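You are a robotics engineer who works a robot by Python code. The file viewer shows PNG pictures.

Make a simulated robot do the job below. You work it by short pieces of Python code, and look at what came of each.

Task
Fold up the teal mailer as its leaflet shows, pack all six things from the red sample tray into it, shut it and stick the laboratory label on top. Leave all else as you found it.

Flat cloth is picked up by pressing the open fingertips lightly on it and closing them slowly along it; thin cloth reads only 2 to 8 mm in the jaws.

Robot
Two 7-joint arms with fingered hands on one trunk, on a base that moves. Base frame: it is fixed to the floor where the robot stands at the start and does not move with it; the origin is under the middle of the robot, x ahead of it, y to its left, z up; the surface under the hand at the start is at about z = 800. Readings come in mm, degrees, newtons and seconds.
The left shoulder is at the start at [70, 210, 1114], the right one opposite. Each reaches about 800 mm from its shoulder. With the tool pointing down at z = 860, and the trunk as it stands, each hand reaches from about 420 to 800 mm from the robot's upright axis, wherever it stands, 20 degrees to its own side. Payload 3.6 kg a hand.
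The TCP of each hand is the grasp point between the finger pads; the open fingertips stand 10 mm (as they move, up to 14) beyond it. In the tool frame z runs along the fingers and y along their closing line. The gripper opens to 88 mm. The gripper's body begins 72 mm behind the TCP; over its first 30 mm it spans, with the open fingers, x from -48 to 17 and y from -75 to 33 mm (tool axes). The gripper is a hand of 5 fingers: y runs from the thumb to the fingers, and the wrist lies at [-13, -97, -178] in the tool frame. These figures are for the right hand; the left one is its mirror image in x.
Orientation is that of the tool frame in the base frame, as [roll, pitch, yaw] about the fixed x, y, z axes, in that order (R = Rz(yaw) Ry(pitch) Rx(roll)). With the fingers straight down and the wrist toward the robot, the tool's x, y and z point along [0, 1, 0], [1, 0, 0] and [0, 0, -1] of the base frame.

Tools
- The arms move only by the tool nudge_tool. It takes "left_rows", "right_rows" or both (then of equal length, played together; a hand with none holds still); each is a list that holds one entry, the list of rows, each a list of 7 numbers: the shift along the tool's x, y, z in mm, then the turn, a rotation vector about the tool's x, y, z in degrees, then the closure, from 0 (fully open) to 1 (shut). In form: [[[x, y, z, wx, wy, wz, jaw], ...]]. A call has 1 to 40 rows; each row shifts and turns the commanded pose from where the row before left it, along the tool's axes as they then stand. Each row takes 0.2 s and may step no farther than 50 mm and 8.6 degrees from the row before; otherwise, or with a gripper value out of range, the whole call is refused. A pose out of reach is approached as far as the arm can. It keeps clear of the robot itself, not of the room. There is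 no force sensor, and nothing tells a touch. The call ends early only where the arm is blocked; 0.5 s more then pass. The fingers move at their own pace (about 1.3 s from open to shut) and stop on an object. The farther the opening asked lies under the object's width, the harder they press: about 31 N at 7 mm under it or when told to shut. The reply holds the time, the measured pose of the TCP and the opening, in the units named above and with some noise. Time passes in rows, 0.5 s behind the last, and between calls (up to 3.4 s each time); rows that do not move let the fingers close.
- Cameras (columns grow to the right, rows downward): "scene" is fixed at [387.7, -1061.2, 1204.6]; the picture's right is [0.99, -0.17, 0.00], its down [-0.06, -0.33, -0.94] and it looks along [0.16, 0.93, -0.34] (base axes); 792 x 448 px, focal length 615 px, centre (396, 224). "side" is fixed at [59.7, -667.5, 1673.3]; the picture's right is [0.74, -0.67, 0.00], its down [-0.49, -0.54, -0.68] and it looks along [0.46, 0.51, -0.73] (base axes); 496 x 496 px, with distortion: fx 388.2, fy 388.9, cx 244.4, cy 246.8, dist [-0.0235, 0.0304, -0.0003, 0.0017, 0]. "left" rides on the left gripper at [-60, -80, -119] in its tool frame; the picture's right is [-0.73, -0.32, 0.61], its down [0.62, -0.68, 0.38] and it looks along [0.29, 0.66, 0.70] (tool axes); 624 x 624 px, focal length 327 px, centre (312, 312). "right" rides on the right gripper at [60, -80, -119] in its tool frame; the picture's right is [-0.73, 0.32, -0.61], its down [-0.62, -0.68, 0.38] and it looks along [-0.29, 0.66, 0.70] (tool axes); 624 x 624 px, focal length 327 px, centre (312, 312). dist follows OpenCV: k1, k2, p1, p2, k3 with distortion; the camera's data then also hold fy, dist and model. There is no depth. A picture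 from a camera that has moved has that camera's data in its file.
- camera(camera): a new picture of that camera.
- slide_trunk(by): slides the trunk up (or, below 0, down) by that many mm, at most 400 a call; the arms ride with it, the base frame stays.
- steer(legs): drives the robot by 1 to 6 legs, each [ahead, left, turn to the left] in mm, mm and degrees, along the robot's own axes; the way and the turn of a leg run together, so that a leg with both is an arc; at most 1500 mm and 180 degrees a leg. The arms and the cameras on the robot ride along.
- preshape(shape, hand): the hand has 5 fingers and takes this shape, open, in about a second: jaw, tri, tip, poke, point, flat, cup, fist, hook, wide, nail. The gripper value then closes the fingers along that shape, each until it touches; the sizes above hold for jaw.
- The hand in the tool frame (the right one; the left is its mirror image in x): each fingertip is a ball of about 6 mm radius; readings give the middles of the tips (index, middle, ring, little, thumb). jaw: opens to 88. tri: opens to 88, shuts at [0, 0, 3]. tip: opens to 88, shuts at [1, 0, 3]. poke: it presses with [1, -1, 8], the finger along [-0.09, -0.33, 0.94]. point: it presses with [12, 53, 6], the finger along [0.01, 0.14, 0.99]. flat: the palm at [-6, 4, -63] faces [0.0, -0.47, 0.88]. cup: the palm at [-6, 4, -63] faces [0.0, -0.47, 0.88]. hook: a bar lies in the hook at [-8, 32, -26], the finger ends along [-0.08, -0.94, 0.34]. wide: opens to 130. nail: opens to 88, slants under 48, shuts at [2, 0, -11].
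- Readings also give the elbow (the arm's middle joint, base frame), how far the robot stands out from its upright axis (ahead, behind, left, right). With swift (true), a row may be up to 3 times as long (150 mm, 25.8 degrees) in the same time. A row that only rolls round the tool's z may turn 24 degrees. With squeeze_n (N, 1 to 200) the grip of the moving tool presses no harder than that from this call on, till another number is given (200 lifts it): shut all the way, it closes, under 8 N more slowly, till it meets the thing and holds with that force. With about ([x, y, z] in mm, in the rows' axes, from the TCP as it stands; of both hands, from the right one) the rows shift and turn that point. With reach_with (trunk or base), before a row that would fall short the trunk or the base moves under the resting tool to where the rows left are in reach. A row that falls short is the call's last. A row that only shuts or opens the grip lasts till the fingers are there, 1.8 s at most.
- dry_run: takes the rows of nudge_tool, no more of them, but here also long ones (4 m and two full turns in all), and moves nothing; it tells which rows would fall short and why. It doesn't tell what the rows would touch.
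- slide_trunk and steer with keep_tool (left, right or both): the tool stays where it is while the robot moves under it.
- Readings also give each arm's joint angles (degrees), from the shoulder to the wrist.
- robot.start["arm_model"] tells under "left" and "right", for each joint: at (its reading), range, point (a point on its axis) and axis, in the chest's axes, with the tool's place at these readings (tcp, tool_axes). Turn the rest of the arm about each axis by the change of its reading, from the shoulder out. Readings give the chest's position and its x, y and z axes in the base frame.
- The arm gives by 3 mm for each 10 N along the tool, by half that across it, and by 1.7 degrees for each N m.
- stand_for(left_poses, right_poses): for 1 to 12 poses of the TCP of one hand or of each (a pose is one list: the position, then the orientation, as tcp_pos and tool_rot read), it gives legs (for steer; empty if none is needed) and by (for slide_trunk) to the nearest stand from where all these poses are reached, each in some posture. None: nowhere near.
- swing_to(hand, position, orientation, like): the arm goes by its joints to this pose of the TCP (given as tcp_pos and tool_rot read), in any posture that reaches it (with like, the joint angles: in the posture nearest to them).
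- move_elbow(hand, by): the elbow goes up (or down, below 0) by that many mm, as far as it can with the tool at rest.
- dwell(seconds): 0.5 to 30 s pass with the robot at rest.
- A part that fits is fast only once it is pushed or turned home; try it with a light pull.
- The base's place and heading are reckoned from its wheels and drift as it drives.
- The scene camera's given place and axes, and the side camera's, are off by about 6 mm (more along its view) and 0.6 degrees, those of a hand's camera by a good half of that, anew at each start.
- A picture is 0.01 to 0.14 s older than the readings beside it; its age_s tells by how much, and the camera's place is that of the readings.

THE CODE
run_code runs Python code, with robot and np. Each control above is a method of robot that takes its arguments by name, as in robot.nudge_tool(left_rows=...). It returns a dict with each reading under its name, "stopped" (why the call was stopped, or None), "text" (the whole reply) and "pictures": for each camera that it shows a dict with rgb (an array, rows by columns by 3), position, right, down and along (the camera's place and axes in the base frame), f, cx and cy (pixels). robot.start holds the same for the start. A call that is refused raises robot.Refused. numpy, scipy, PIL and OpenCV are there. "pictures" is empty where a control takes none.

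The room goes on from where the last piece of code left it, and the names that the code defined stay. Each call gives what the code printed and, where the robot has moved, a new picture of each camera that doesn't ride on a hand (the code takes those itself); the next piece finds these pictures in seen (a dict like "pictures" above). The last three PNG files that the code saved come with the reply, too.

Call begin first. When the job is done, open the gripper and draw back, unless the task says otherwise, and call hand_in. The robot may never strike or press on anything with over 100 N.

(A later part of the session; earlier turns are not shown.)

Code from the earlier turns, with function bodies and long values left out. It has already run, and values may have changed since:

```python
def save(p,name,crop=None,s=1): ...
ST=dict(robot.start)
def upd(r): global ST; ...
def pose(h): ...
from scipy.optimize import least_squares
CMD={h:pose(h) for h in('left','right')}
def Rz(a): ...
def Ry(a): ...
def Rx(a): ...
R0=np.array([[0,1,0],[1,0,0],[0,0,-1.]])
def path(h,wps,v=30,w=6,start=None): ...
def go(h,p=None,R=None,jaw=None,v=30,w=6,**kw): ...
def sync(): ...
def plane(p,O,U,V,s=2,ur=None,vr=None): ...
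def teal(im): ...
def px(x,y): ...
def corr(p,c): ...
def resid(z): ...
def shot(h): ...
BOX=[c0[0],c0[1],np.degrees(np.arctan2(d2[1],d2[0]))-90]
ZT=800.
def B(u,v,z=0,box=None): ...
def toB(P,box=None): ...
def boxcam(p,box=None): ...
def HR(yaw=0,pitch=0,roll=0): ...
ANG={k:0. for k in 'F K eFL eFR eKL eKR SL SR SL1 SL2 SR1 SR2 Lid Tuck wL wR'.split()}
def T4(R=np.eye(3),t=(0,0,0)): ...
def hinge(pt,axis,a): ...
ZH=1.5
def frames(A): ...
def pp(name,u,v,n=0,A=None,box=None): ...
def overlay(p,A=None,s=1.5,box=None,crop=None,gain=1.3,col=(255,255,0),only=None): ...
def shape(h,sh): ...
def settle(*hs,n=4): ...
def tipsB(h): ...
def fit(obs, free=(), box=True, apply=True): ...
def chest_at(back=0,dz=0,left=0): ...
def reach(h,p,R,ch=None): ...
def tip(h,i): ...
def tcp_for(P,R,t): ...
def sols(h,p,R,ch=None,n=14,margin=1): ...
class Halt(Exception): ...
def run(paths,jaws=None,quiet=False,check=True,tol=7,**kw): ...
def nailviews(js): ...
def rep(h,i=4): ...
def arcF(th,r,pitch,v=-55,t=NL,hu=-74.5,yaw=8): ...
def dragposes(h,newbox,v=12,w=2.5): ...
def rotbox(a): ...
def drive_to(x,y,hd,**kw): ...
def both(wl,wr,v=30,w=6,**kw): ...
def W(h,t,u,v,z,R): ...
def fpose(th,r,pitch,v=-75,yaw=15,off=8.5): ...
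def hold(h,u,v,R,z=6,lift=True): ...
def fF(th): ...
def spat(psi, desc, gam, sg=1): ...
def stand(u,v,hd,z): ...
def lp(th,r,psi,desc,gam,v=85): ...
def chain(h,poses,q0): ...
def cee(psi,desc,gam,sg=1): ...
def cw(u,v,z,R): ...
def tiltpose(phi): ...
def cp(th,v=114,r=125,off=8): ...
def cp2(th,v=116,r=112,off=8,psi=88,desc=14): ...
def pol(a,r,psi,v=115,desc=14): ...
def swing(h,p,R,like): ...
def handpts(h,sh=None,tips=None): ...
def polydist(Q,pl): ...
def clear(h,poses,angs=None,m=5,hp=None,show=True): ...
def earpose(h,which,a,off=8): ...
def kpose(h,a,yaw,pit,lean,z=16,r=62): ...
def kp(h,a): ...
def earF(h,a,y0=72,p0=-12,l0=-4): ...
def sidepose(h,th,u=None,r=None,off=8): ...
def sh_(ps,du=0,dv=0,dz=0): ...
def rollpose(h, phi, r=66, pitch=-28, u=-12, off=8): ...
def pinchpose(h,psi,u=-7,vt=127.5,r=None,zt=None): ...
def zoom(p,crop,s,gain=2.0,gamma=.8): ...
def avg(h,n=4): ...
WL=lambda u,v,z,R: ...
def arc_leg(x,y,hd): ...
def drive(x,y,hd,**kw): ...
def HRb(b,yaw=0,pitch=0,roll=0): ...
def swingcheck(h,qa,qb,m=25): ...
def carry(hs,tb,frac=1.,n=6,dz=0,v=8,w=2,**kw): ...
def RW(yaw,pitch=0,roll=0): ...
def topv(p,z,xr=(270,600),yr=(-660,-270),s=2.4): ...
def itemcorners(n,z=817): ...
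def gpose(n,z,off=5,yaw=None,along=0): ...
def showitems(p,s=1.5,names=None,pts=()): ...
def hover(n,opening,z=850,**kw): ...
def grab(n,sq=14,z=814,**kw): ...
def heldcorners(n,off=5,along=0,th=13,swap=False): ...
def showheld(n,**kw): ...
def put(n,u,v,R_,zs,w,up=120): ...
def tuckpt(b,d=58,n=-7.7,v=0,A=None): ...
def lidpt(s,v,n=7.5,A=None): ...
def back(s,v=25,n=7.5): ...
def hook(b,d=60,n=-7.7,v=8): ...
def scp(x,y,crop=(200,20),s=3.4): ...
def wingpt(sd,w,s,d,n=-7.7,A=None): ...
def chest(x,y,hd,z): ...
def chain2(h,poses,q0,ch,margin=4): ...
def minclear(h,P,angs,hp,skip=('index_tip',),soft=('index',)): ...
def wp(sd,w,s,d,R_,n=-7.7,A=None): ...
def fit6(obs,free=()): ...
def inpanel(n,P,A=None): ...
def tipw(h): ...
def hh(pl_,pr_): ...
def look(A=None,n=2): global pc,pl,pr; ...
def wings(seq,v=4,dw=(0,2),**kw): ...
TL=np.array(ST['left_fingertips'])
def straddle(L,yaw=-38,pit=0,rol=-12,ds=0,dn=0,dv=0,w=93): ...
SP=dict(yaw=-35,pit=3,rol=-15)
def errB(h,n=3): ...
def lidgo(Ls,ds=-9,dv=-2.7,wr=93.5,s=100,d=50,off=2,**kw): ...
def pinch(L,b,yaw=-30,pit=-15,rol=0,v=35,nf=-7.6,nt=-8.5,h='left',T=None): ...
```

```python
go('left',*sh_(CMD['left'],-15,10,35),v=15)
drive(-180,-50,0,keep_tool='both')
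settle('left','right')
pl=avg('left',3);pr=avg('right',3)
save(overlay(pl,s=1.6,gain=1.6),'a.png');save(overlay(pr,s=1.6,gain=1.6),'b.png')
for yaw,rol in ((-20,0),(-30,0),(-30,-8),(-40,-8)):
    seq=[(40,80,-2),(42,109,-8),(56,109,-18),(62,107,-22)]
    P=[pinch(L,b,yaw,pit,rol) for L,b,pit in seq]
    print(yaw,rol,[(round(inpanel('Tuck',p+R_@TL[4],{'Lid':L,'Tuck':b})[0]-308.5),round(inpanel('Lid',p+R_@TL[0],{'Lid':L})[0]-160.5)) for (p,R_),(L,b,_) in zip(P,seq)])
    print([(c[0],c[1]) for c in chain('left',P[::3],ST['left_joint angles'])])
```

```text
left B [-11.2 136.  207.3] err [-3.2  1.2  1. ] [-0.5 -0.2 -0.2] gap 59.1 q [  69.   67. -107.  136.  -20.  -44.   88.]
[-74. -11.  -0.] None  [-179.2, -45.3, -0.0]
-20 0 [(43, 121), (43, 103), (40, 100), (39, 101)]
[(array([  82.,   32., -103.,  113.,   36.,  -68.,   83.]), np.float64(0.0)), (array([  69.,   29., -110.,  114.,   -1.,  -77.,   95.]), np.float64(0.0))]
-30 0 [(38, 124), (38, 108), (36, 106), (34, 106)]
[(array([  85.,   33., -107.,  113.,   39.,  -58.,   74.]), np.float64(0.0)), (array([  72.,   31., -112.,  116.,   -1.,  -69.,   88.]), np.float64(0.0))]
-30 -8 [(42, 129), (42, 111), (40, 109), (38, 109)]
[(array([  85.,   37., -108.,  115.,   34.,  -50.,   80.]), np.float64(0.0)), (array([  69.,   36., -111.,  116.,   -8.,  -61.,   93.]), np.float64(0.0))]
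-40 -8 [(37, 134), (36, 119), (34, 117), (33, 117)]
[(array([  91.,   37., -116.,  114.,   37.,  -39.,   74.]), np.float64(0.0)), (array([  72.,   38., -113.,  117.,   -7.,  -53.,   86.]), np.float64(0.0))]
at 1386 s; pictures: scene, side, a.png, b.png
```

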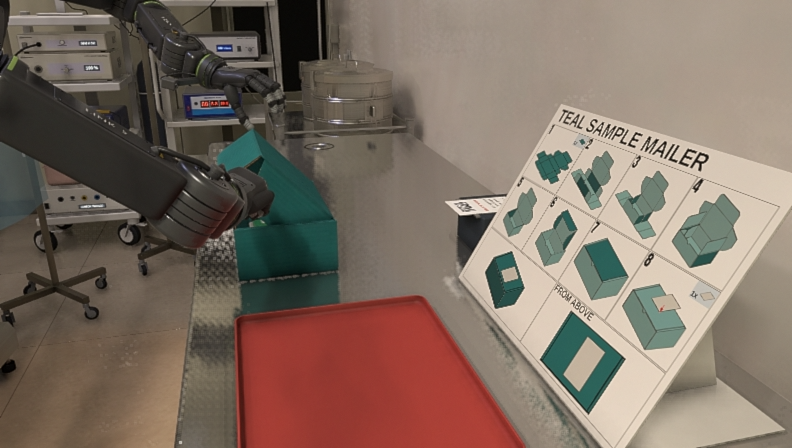

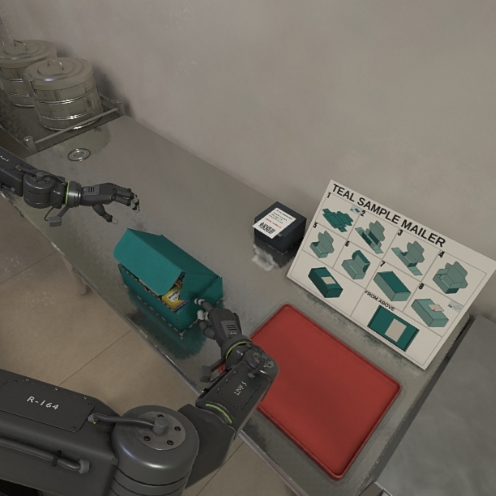

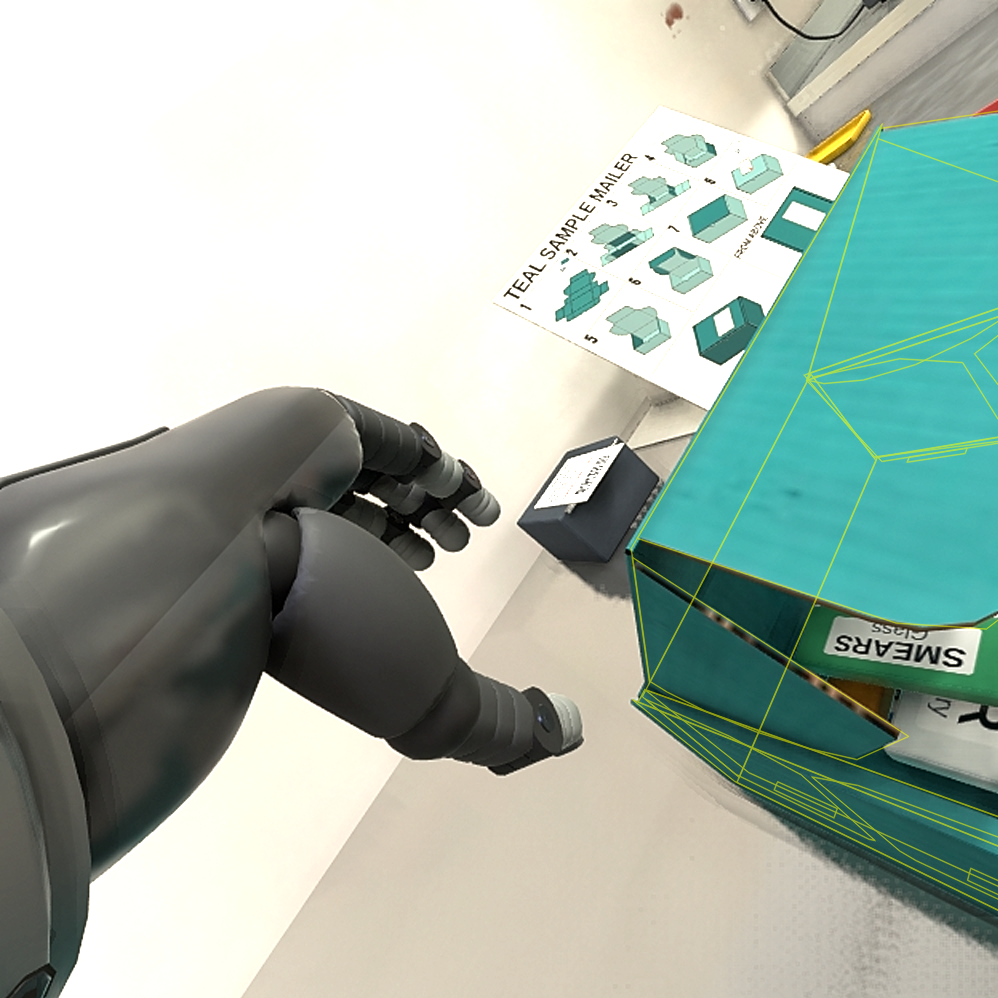

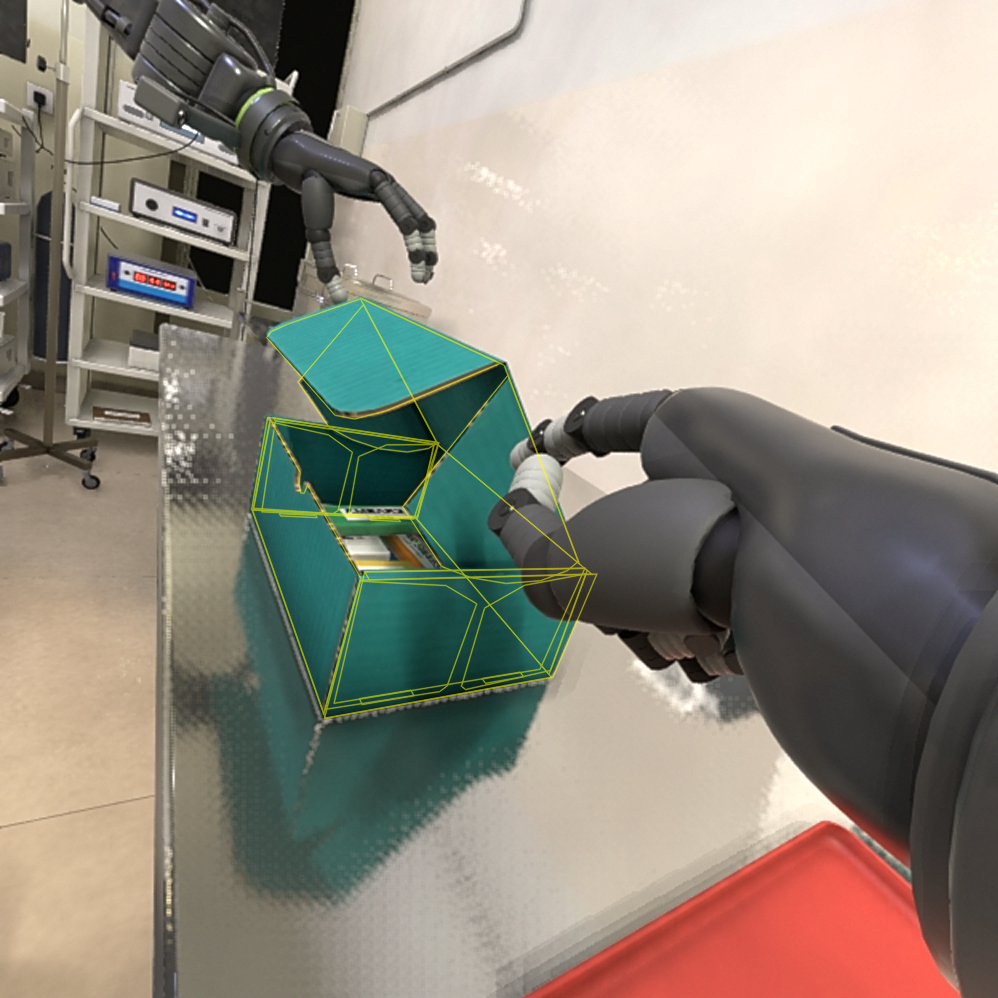

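```python
PP=dict(yaw=-30,rol=-6)
go('right',*sh_(CMD['right'],65,-10,-10),v=20)
P0=pinch(40,80,pit=-2,**PP)
wl=[sh_(P0,0,30,55),sh_(P0,0,0,35),sh_(P0,0,0,6)]
clear('left',path('left',wl,10),m=8)
run({'left':path('left',wl,15,5)})
seq=[(40,80,-2),(41,88,-4),(42,95,-6),(44,102,-9)]
run({'left':path('left',[pinch(L,b,pit=pit,**PP) for L,b,pit in seq],2.5,2)})
print(errB('left',2))
look({'Lid':44,'Tuck':102})
```

```text
right B [ -13.9 -221.5  129.1] err [-0.2  1.5  0. ] [ 0. -0.  0.] gap 80.7 q [  69.   45. -109.   54.    7.   62.   84.]
left 16 poses; index_tip/Lid:4.2@15, thumb_tip/Tuck:5.3@15
left B [-38.1  34.1 188.8] err [-0.5 -0.9  0. ] [0.  0.1 0.3] gap 58.8 q [  90.   36. -112.  116.   37.  -52.   82.]
left B [-36.2  33.2 165.8] err [-1.8 -2.   1.2] [0.1 0.2 0.3] gap 59.5 q [  84.   36. -111.  117.   22.  -55.   86.]
[-2.1 -1.7  1.1]
at 1394 s; pictures: scene, side, b.png, c.png
```

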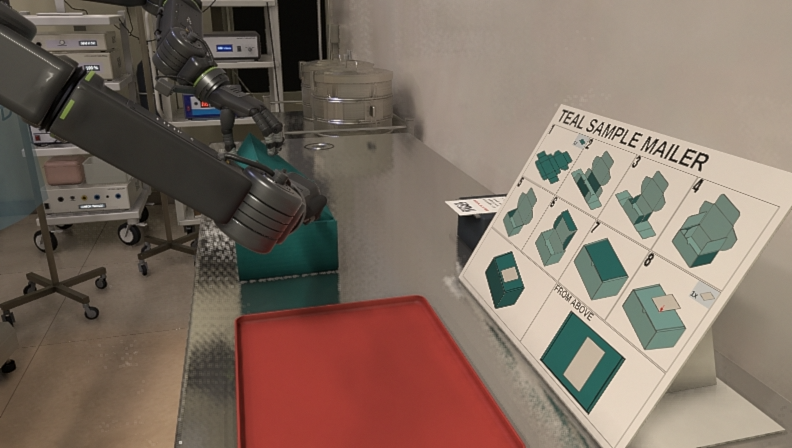

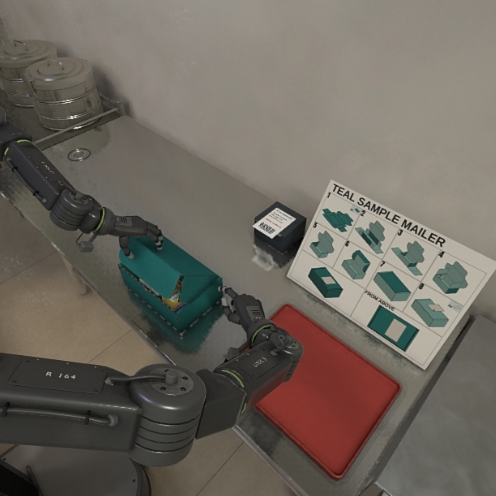

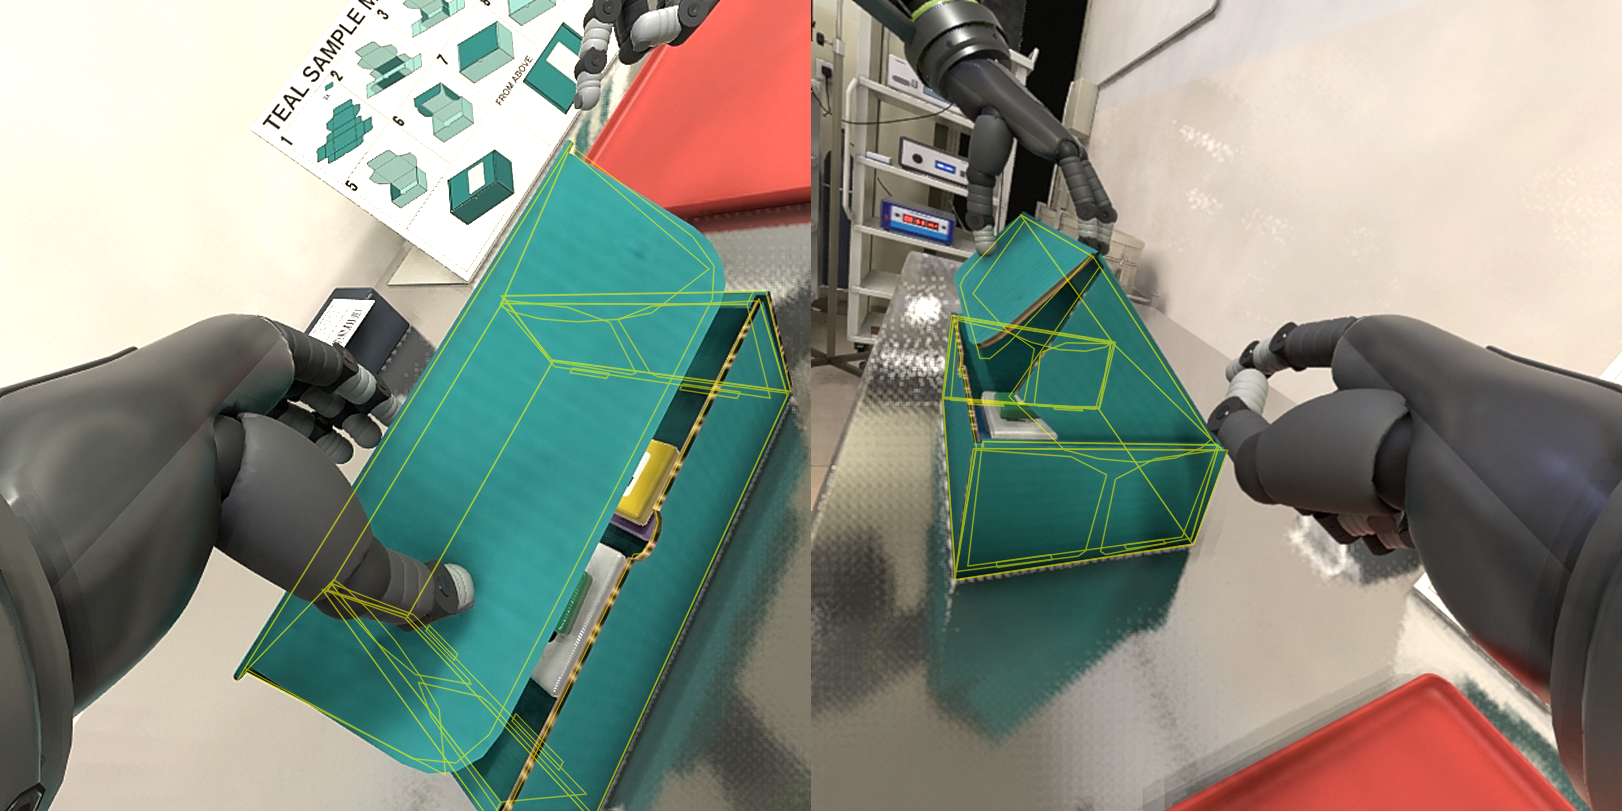

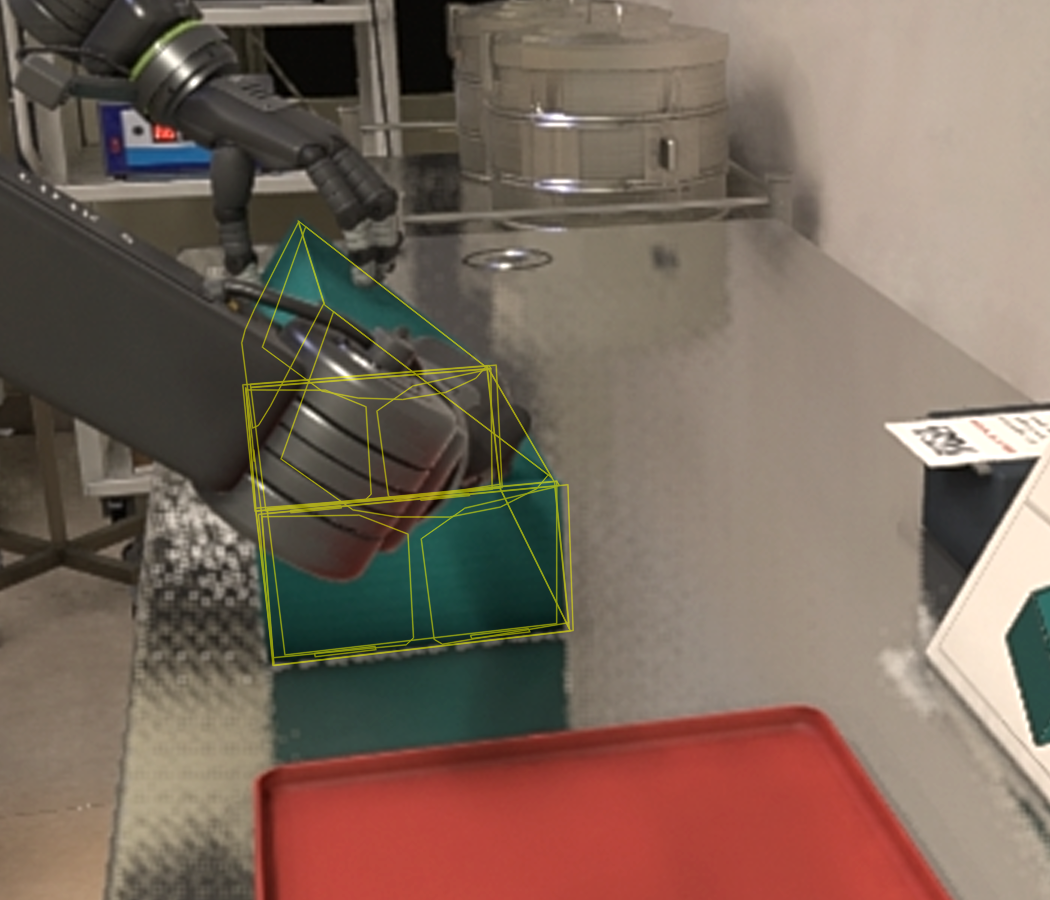

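```python
def tipsW(h):
    p,R_=pose(h);return p+np.array(ST[h+'_fingertips'])@R_.T
im=[overlay(pr,{'Lid':44,'Tuck':b},s=3,gain=1.8,crop=(90,150,260,370),only=['Tuck','Lid','F']) for b in (92,95)]
im2=[overlay(pl,{'Lid':44,'Tuck':b},s=1.1,gain=1.4,crop=(160,24,624,624),only=['Tuck','Lid','F']) for b in (92,95)]
save(np.hstack(im),'b.png');save(np.hstack(im2),'c.png')
T_=tipsW('left');A={'Lid':44,'Tuck':94}
print(inpanel('Tuck',T_[4],A),inpanel('Lid',T_[0],A),ST['left_fingertips'])
```

```text
[349.2  51.7  -5.6] [277.9  11.6  -6.8] [[-5.2, 34.4, 2.8], [8.7, 35.1, 2.8], [23.6, 35.7, 0.2], [34.4, 37.3, -11.1], [0.4, -36.1, 2.1]]
at 1394 s; pictures: b.png, c.png
```

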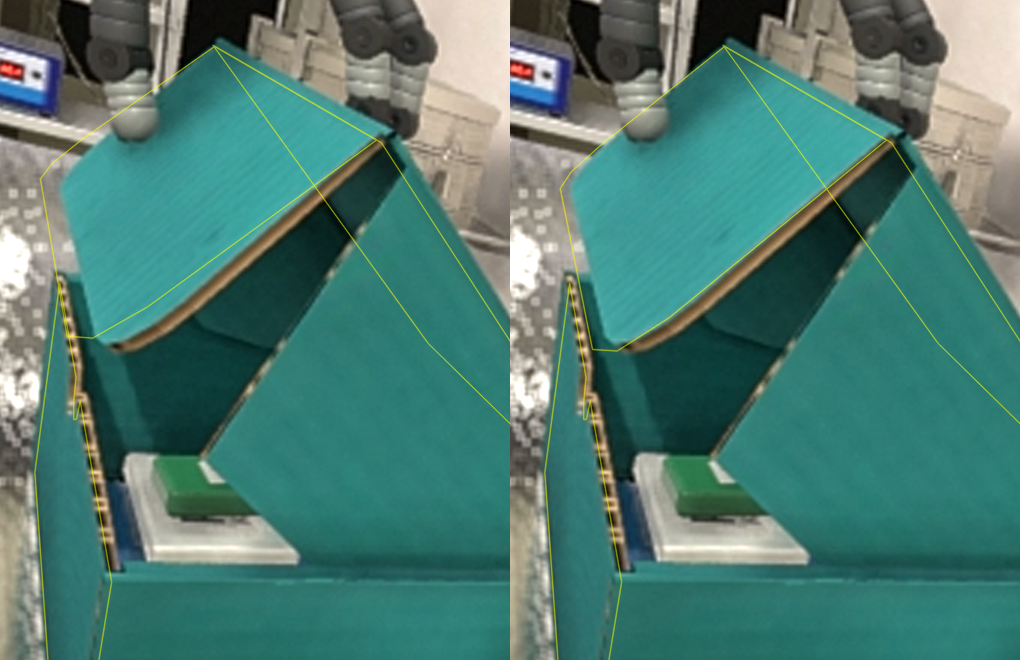

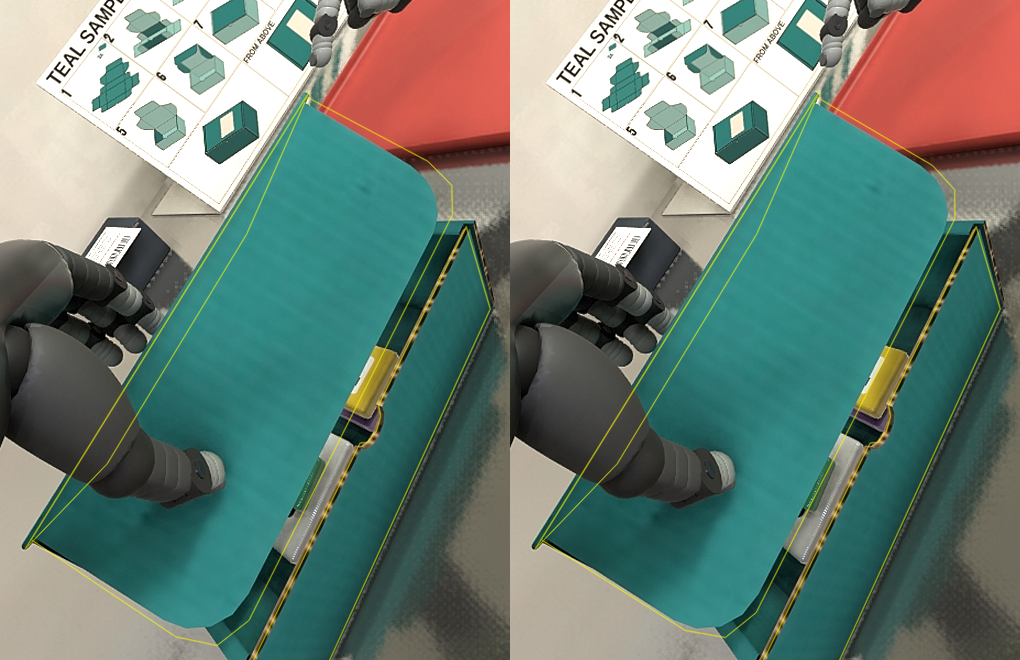

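```python
PP=dict(yaw=-30,rol=-6,nt=-5.8)
seq=[(45,101,-10),(47,105,-12),(50,108,-15),(53,109,-17)]
run({'left':path('left',[pinch(L,b,pit=pit,**PP) for L,b,pit in seq],2.5,2)})
print(errB('left',2))
def look2(A,crop=(90,150,280,370)):
    global pl,pr
    pl=avg('left',2);pr=avg('right',3)
    save(np.hstack([overlay(pr,A,s=3,gain=1.8,crop=crop,only=['Tuck','Lid','F']),zoom(pr,crop,3,gain=1.8)]),'b.png')
    save(overlay(pl,A,s=1.4,gain=1.4,only=['Tuck','Lid','F']),'c.png')
look2({'Lid':53,'Tuck':109})
```

```text
left B [-38.9  34.4 145.2] err [-0.5 -0.6  2.5] [-0.2 -0.1  0.3] gap 54.2 q [  77.   35. -113.  117.    5.  -60.   92.]
[-0.7 -0.8  2.4]
at 1398 s; pictures: scene, side, b.png, c.png
```

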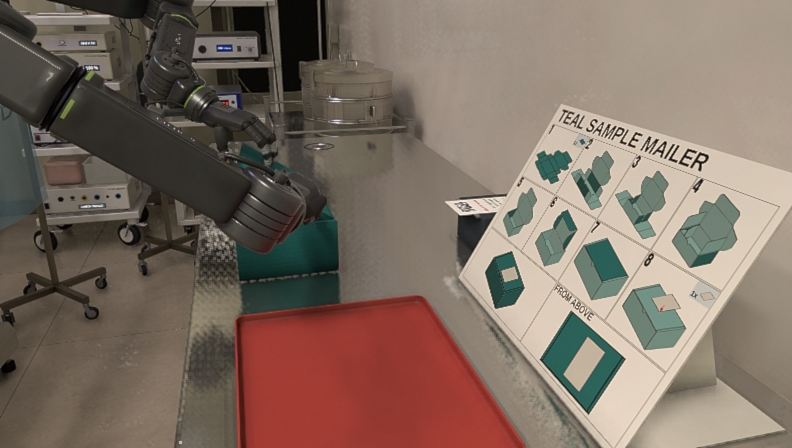

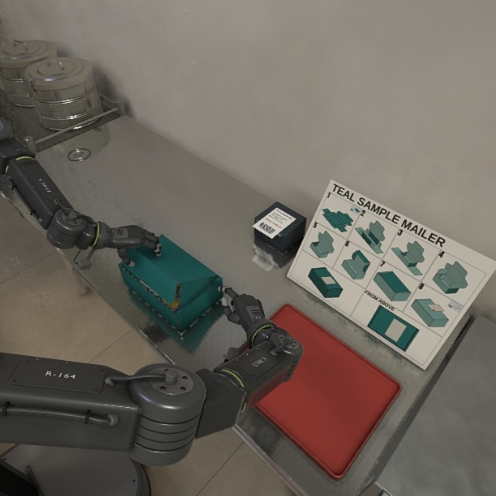

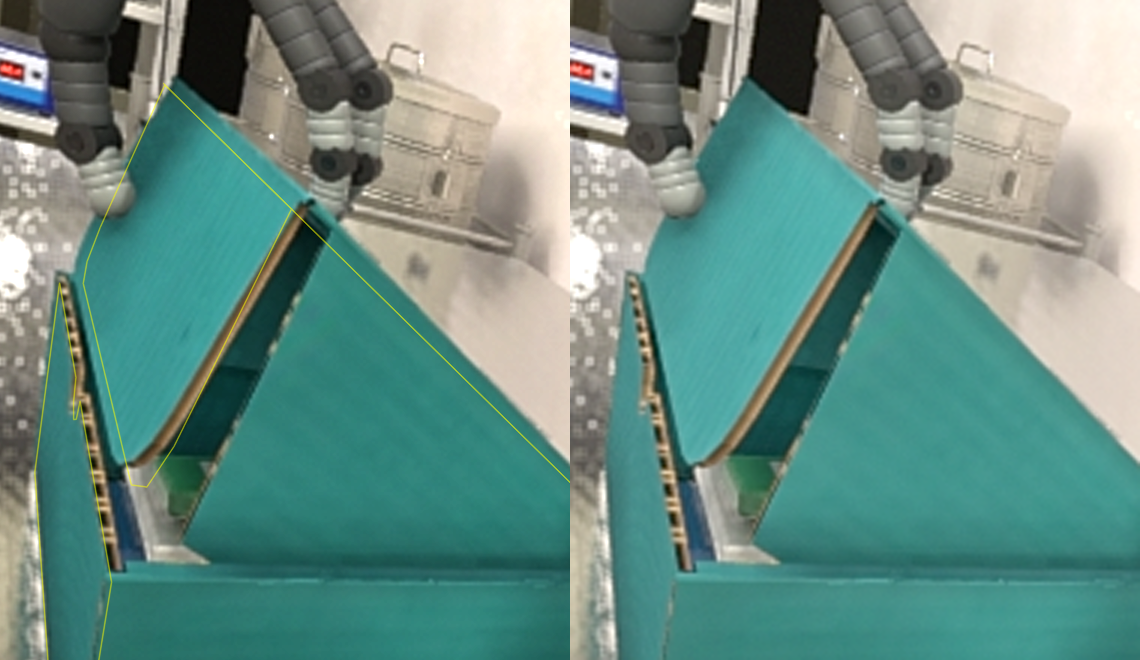

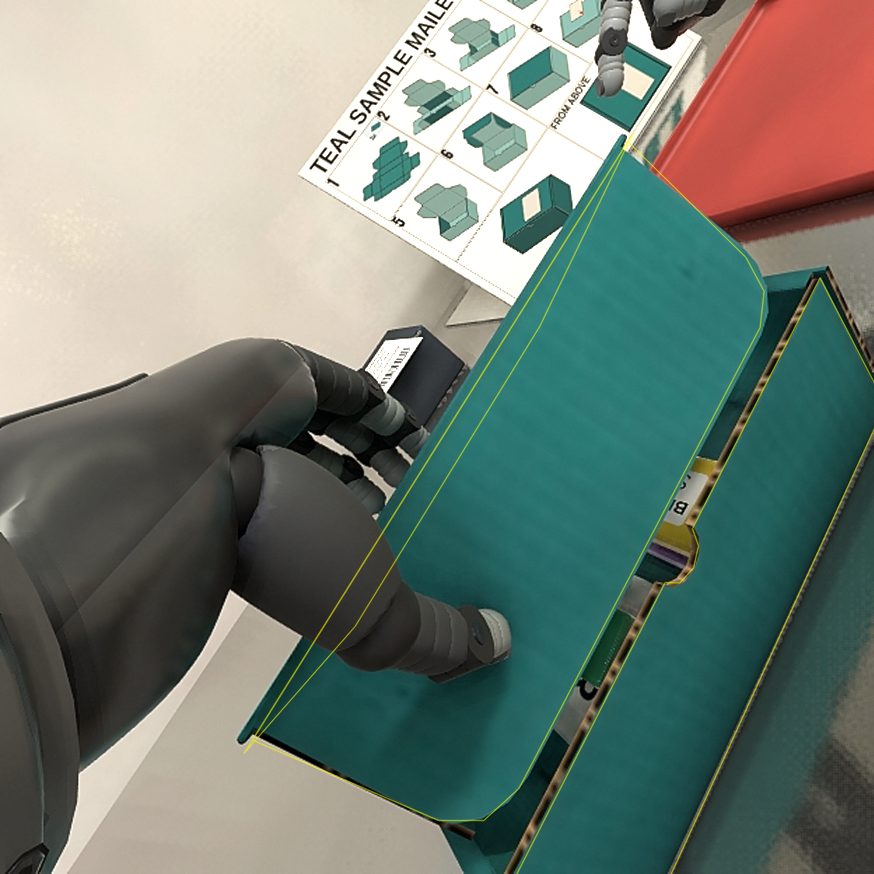

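```python
print(ST['left_fingertips'])
seq=[(56,110.5,-19),(59,110.5,-21)]
run({'left':path('left',[pinch(L,b,pit=pit,**PP) for L,b,pit in seq],2,2)})
print(errB('left',2),ST['left_fingertips'])
look2({'Lid':57,'Tuck':108})
```

```text
[[-5.4, 33.8, 2.8], [9.1, 32.8, 2.6], [23.7, 28.1, -0.4], [35.4, 30.0, -10.4], [1.1, -37.0, 1.6]]
left B [-44.5  34.6 132.7] err [-2.4 -0.6  2.1] [-0.1  0.2  0.4] gap 54.3 q [  74.   34. -113.  117.   -2.  -63.   93.]
[-2.4 -0.3  2.1] [[-5.3, 36.5, 3.3], [9.1, 32.8, 2.6], [23.7, 28.1, -0.4], [35.4, 30.0, -10.4], [-0.7, -36.6, 1.7]]
at 1400 s; pictures: scene, side, b.png, c.png
```

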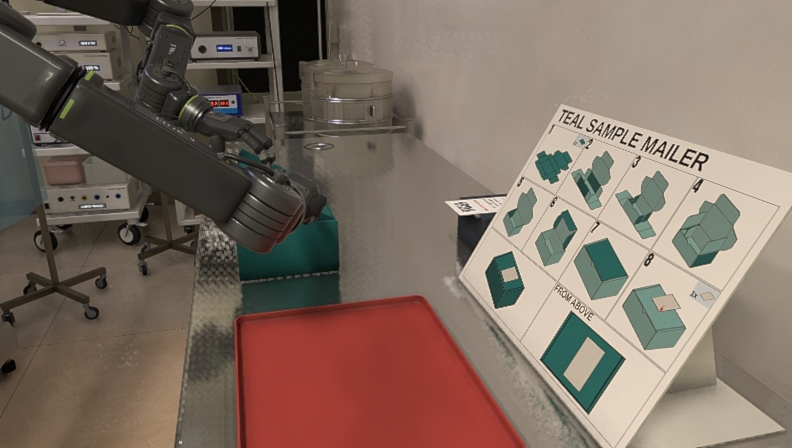

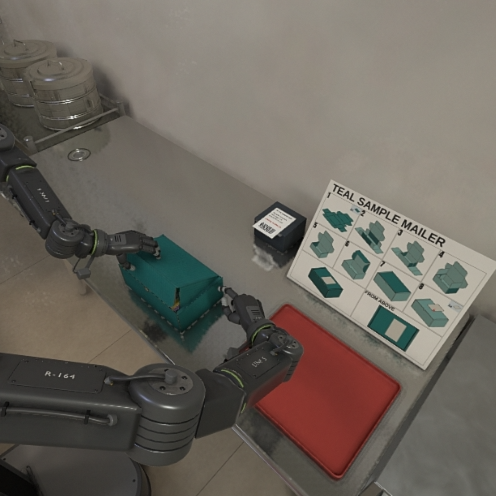

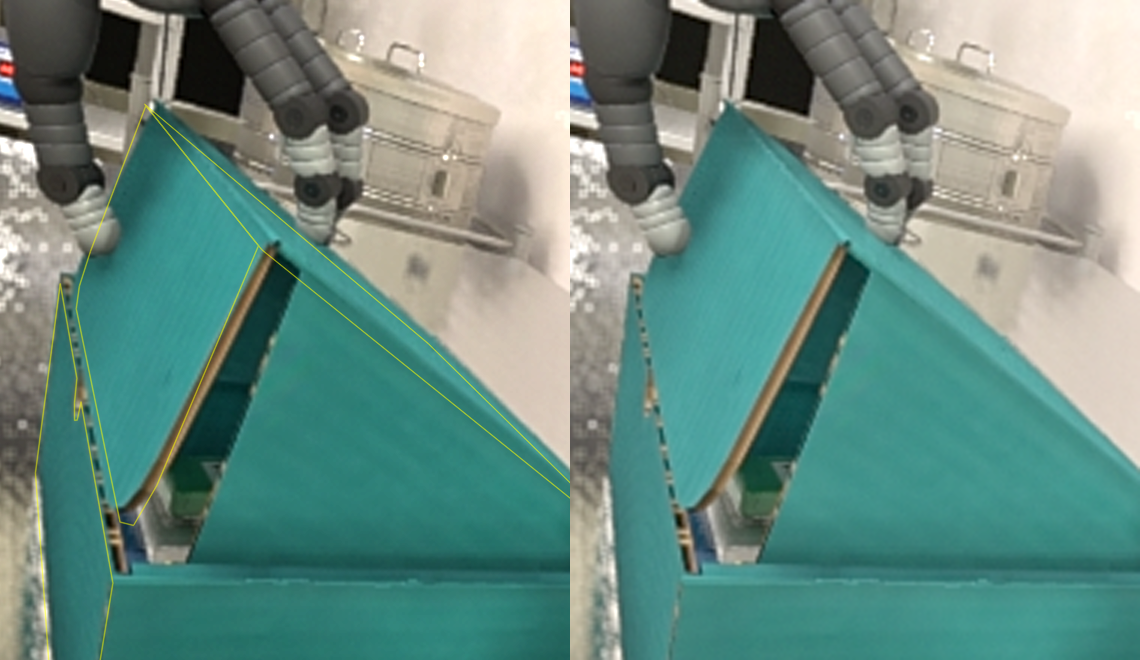

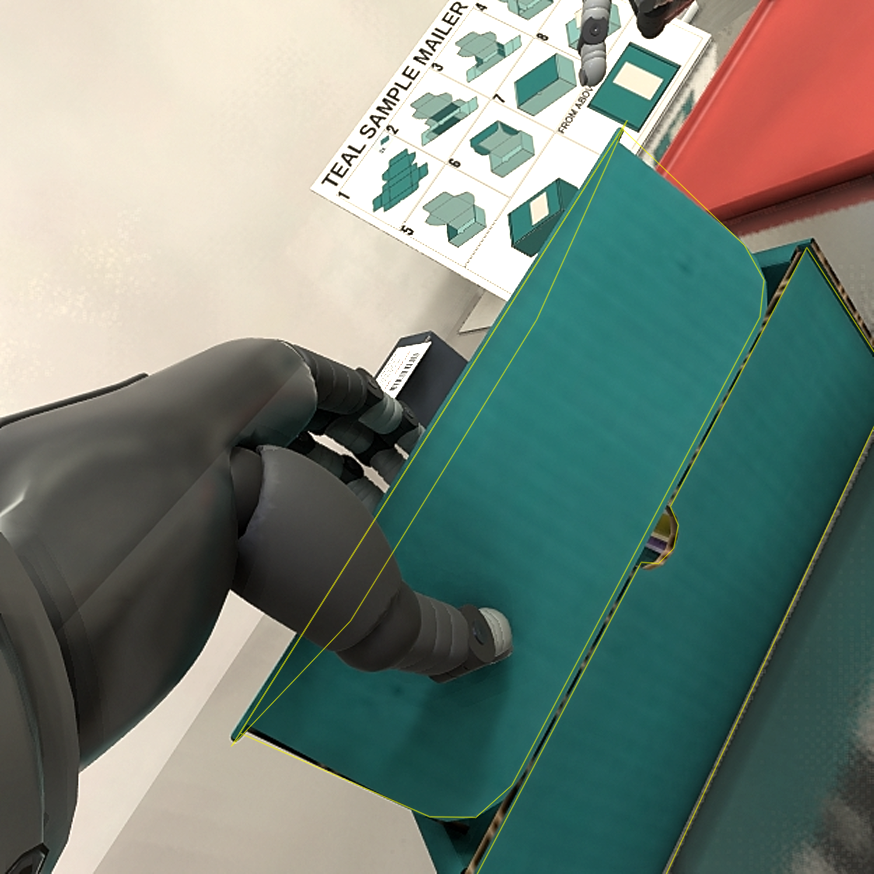

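```python
seq=[(57,112,-21),(56,115,-21)]
run({'left':path('left',[pinch(L,b,pit=pit,**PP) for L,b,pit in seq],1.5,2)})
print(errB('left',2),ST['left_fingertips'])
look2({'Lid':54,'Tuck':110})
```

```text
left B [-38.4  32.7 135.2] err [-0.6 -2.3  0.9] [0.1 0.1 0.4] gap 55.1 q [  74.   34. -113.  116.   -2.  -62.   92.]
[-0.7 -2.3  0.9] [[-4.6, 35.0, 2.8], [9.1, 32.8, 2.6], [23.7, 28.1, -0.4], [35.4, 30.0, -10.4], [-0.7, -36.6, 1.7]]
at 1403 s; pictures: scene, side, b.png, c.png
```

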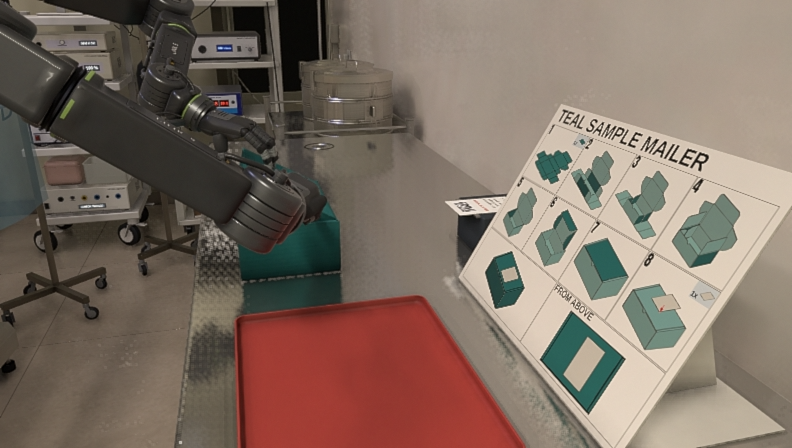

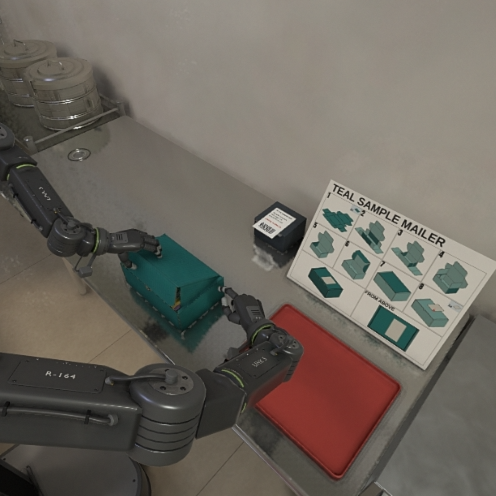

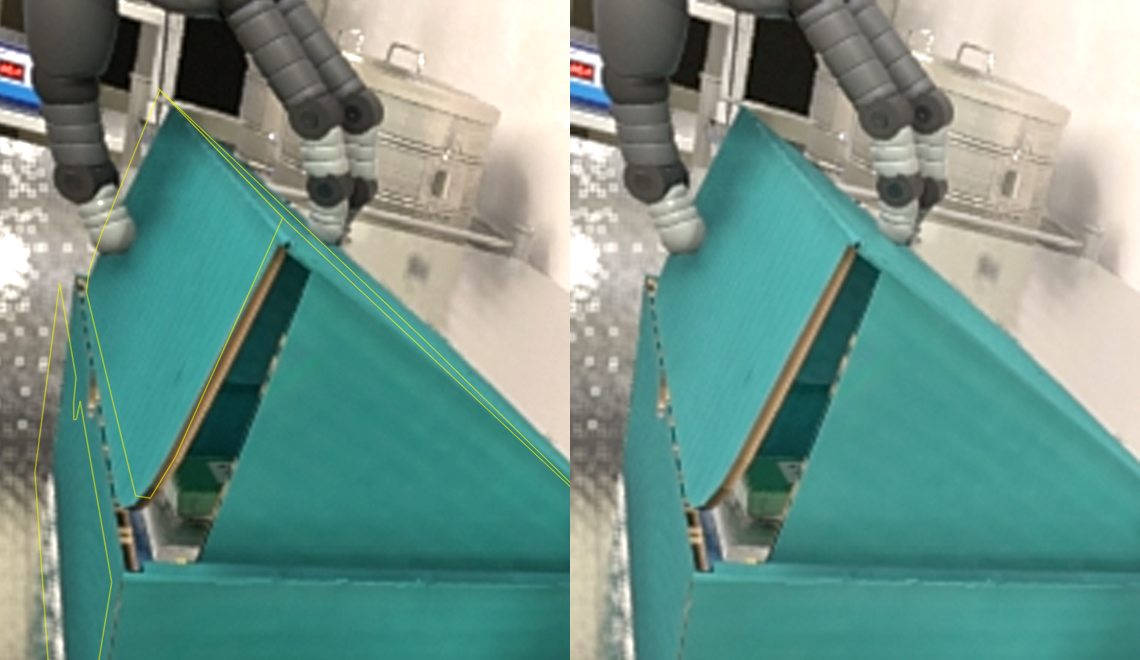

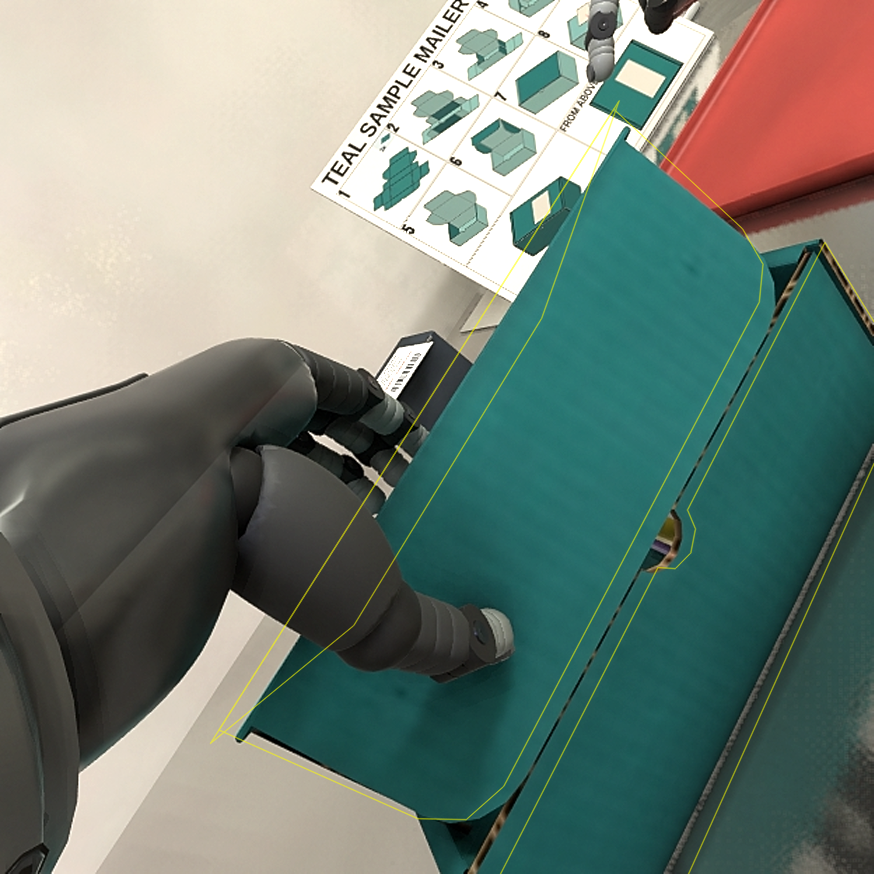

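```python
go('left',CMD['left'][0]+[0,0,11],v=2)
upd(robot.dwell(seconds=.5))
pr=avg('right',3);pl=avg('left',2)
save(overlay(pr,{'Lid':52,'Tuck':106},s=1.6,gain=1.6),'a.png')
save(overlay(pl,{'Lid':52,'Tuck':106},s=1.6,gain=1.4),'b.png')
print(ST['left_fingertips'],ST['left_finger_gap'])
```

```text
left B [-38.   33.1 144.6] err [-0.2 -1.9 -0.7] [0.1 0.1 0.4] gap 54.8 q [  76.   35. -113.  118.    0.  -63.   92.]
[[-5.6, 34.4, 2.9], [9.1, 32.8, 2.6], [23.7, 28.1, -0.4], [35.4, 30.0, -10.4], [-0.7, -36.6, 1.7]] 54.8
at 1405 s; pictures: scene, side, a.png, b.png
```

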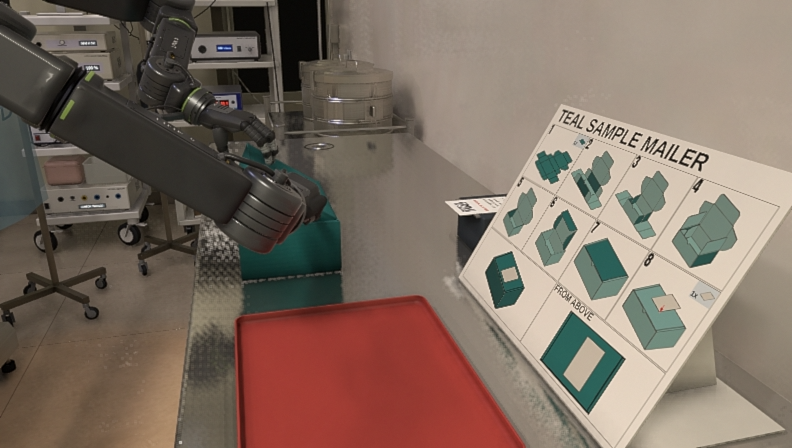

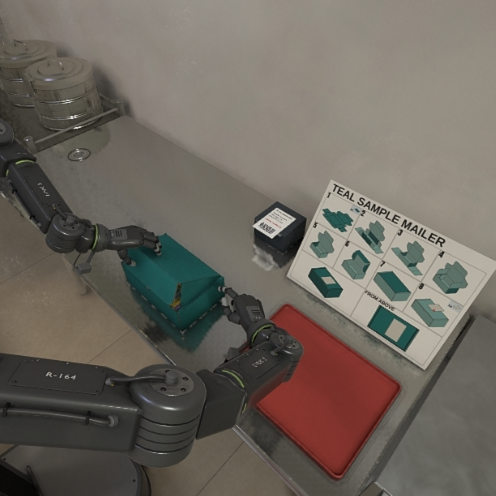

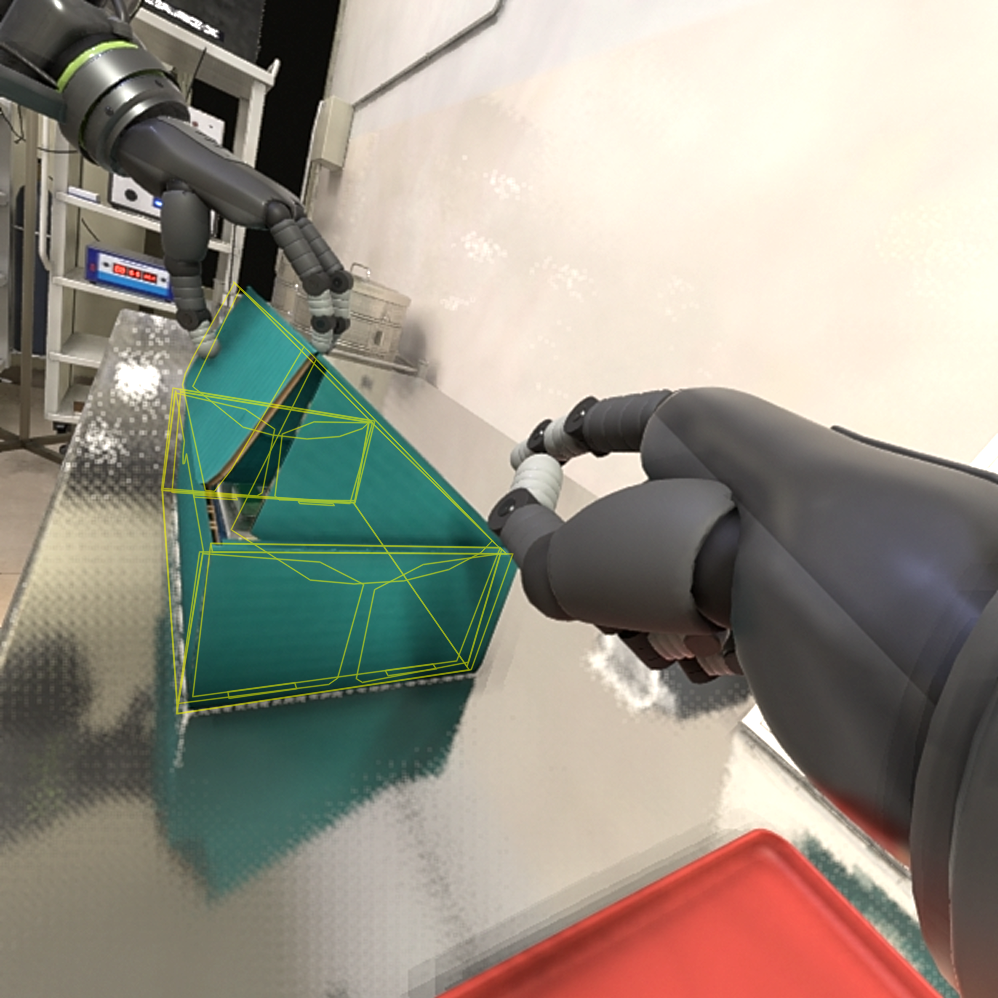

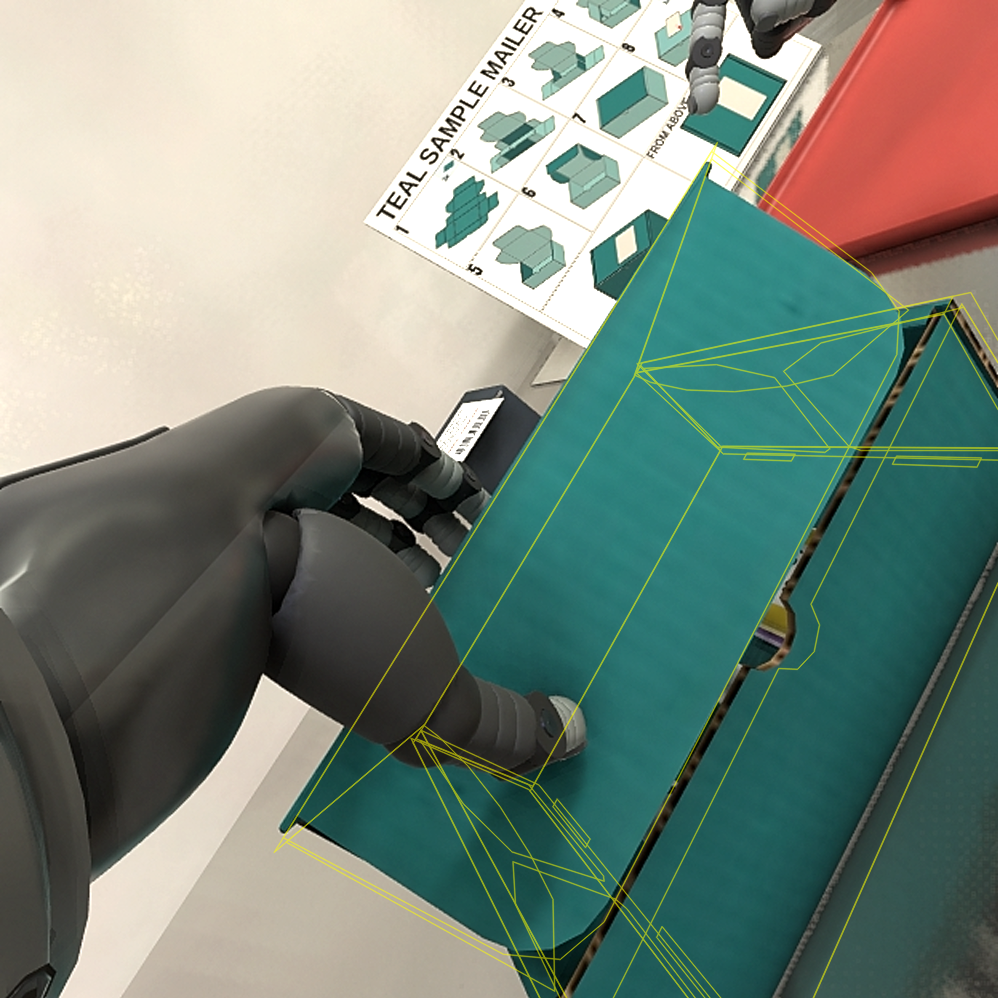

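```python
obs=[(pr,'base',(-77,-118.5),(184,712),1.6),(pr,'base',(77,-118.5),(473,673),1.6),(pr,'SL',(-77.5,203),(185,390),1.6),(pr,'SR',(78.5,-203),(515,556),1.6),(pr,'Lid',(308.5,-107.5),(319,354),1.6),(pr,'Lid',(308.5,107.5),(249,287),1.6),(pr,'Tuck',(385.5,-86),(207,485),1.6),(pr,'F',(-158.5,-110),(219,541),1.6),
(pl,'F',(-148.5,0),(790,645),1.6),(pl,'F',(-158.5,-110),(940,305),1.6),(pl,'Lid',(308.5,107.5),(285,828),1.6),(pl,'Lid',(308.5,-107.5),(709,165),1.6),(pl,'Tuck',(385.5,86),(560,950),1.6)]
fit(obs,['Lid','Tuck','K','F'])
print(toB(pp('Tuck',385.5,0)),toB(pp('F',-158.5,50)))
go('left',jaw=.39);upd(robot.dwell(seconds=1.5))
print(ST['left_fingertips'],ST['left_finger_gap'])
look2({'Tuck':110})
```

```text
box [363.3 -45.7   4.5] {'Lid': np.float64(56.4), 'Tuck': np.float64(96.0), 'K': np.float64(89.8), 'F': np.float64(91.8)} res [ -1.   -2.6  -0.2  -1.3   1.   -2.1   1.7  -2.4   0.5   0.8   1.9   1.5  -8.2  -3.2  -4.9  -0.5  -0.9   4.7  -1.8  14.6  -6.5  -0.7  -5.1  -1.1  17.5 -12.2]
[-81.6  -0.   99.2] [-74.5  50.   83. ]
left B [-44.1  31.2 144.6] err [-0.3 -1.7 -0.7] [0.1 0.1 0.4] gap 52.3 q [  76.   35. -113.  118.    0.  -63.   92.]
[[-5.0, 32.7, 3.2], [8.8, 30.1, 2.6], [22.8, 26.1, 0.4], [35.2, 26.3, -9.6], [-0.6, -33.8, 3.0]] 54.0
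at 1407 s; pictures: scene, side, b.png, c.png
```

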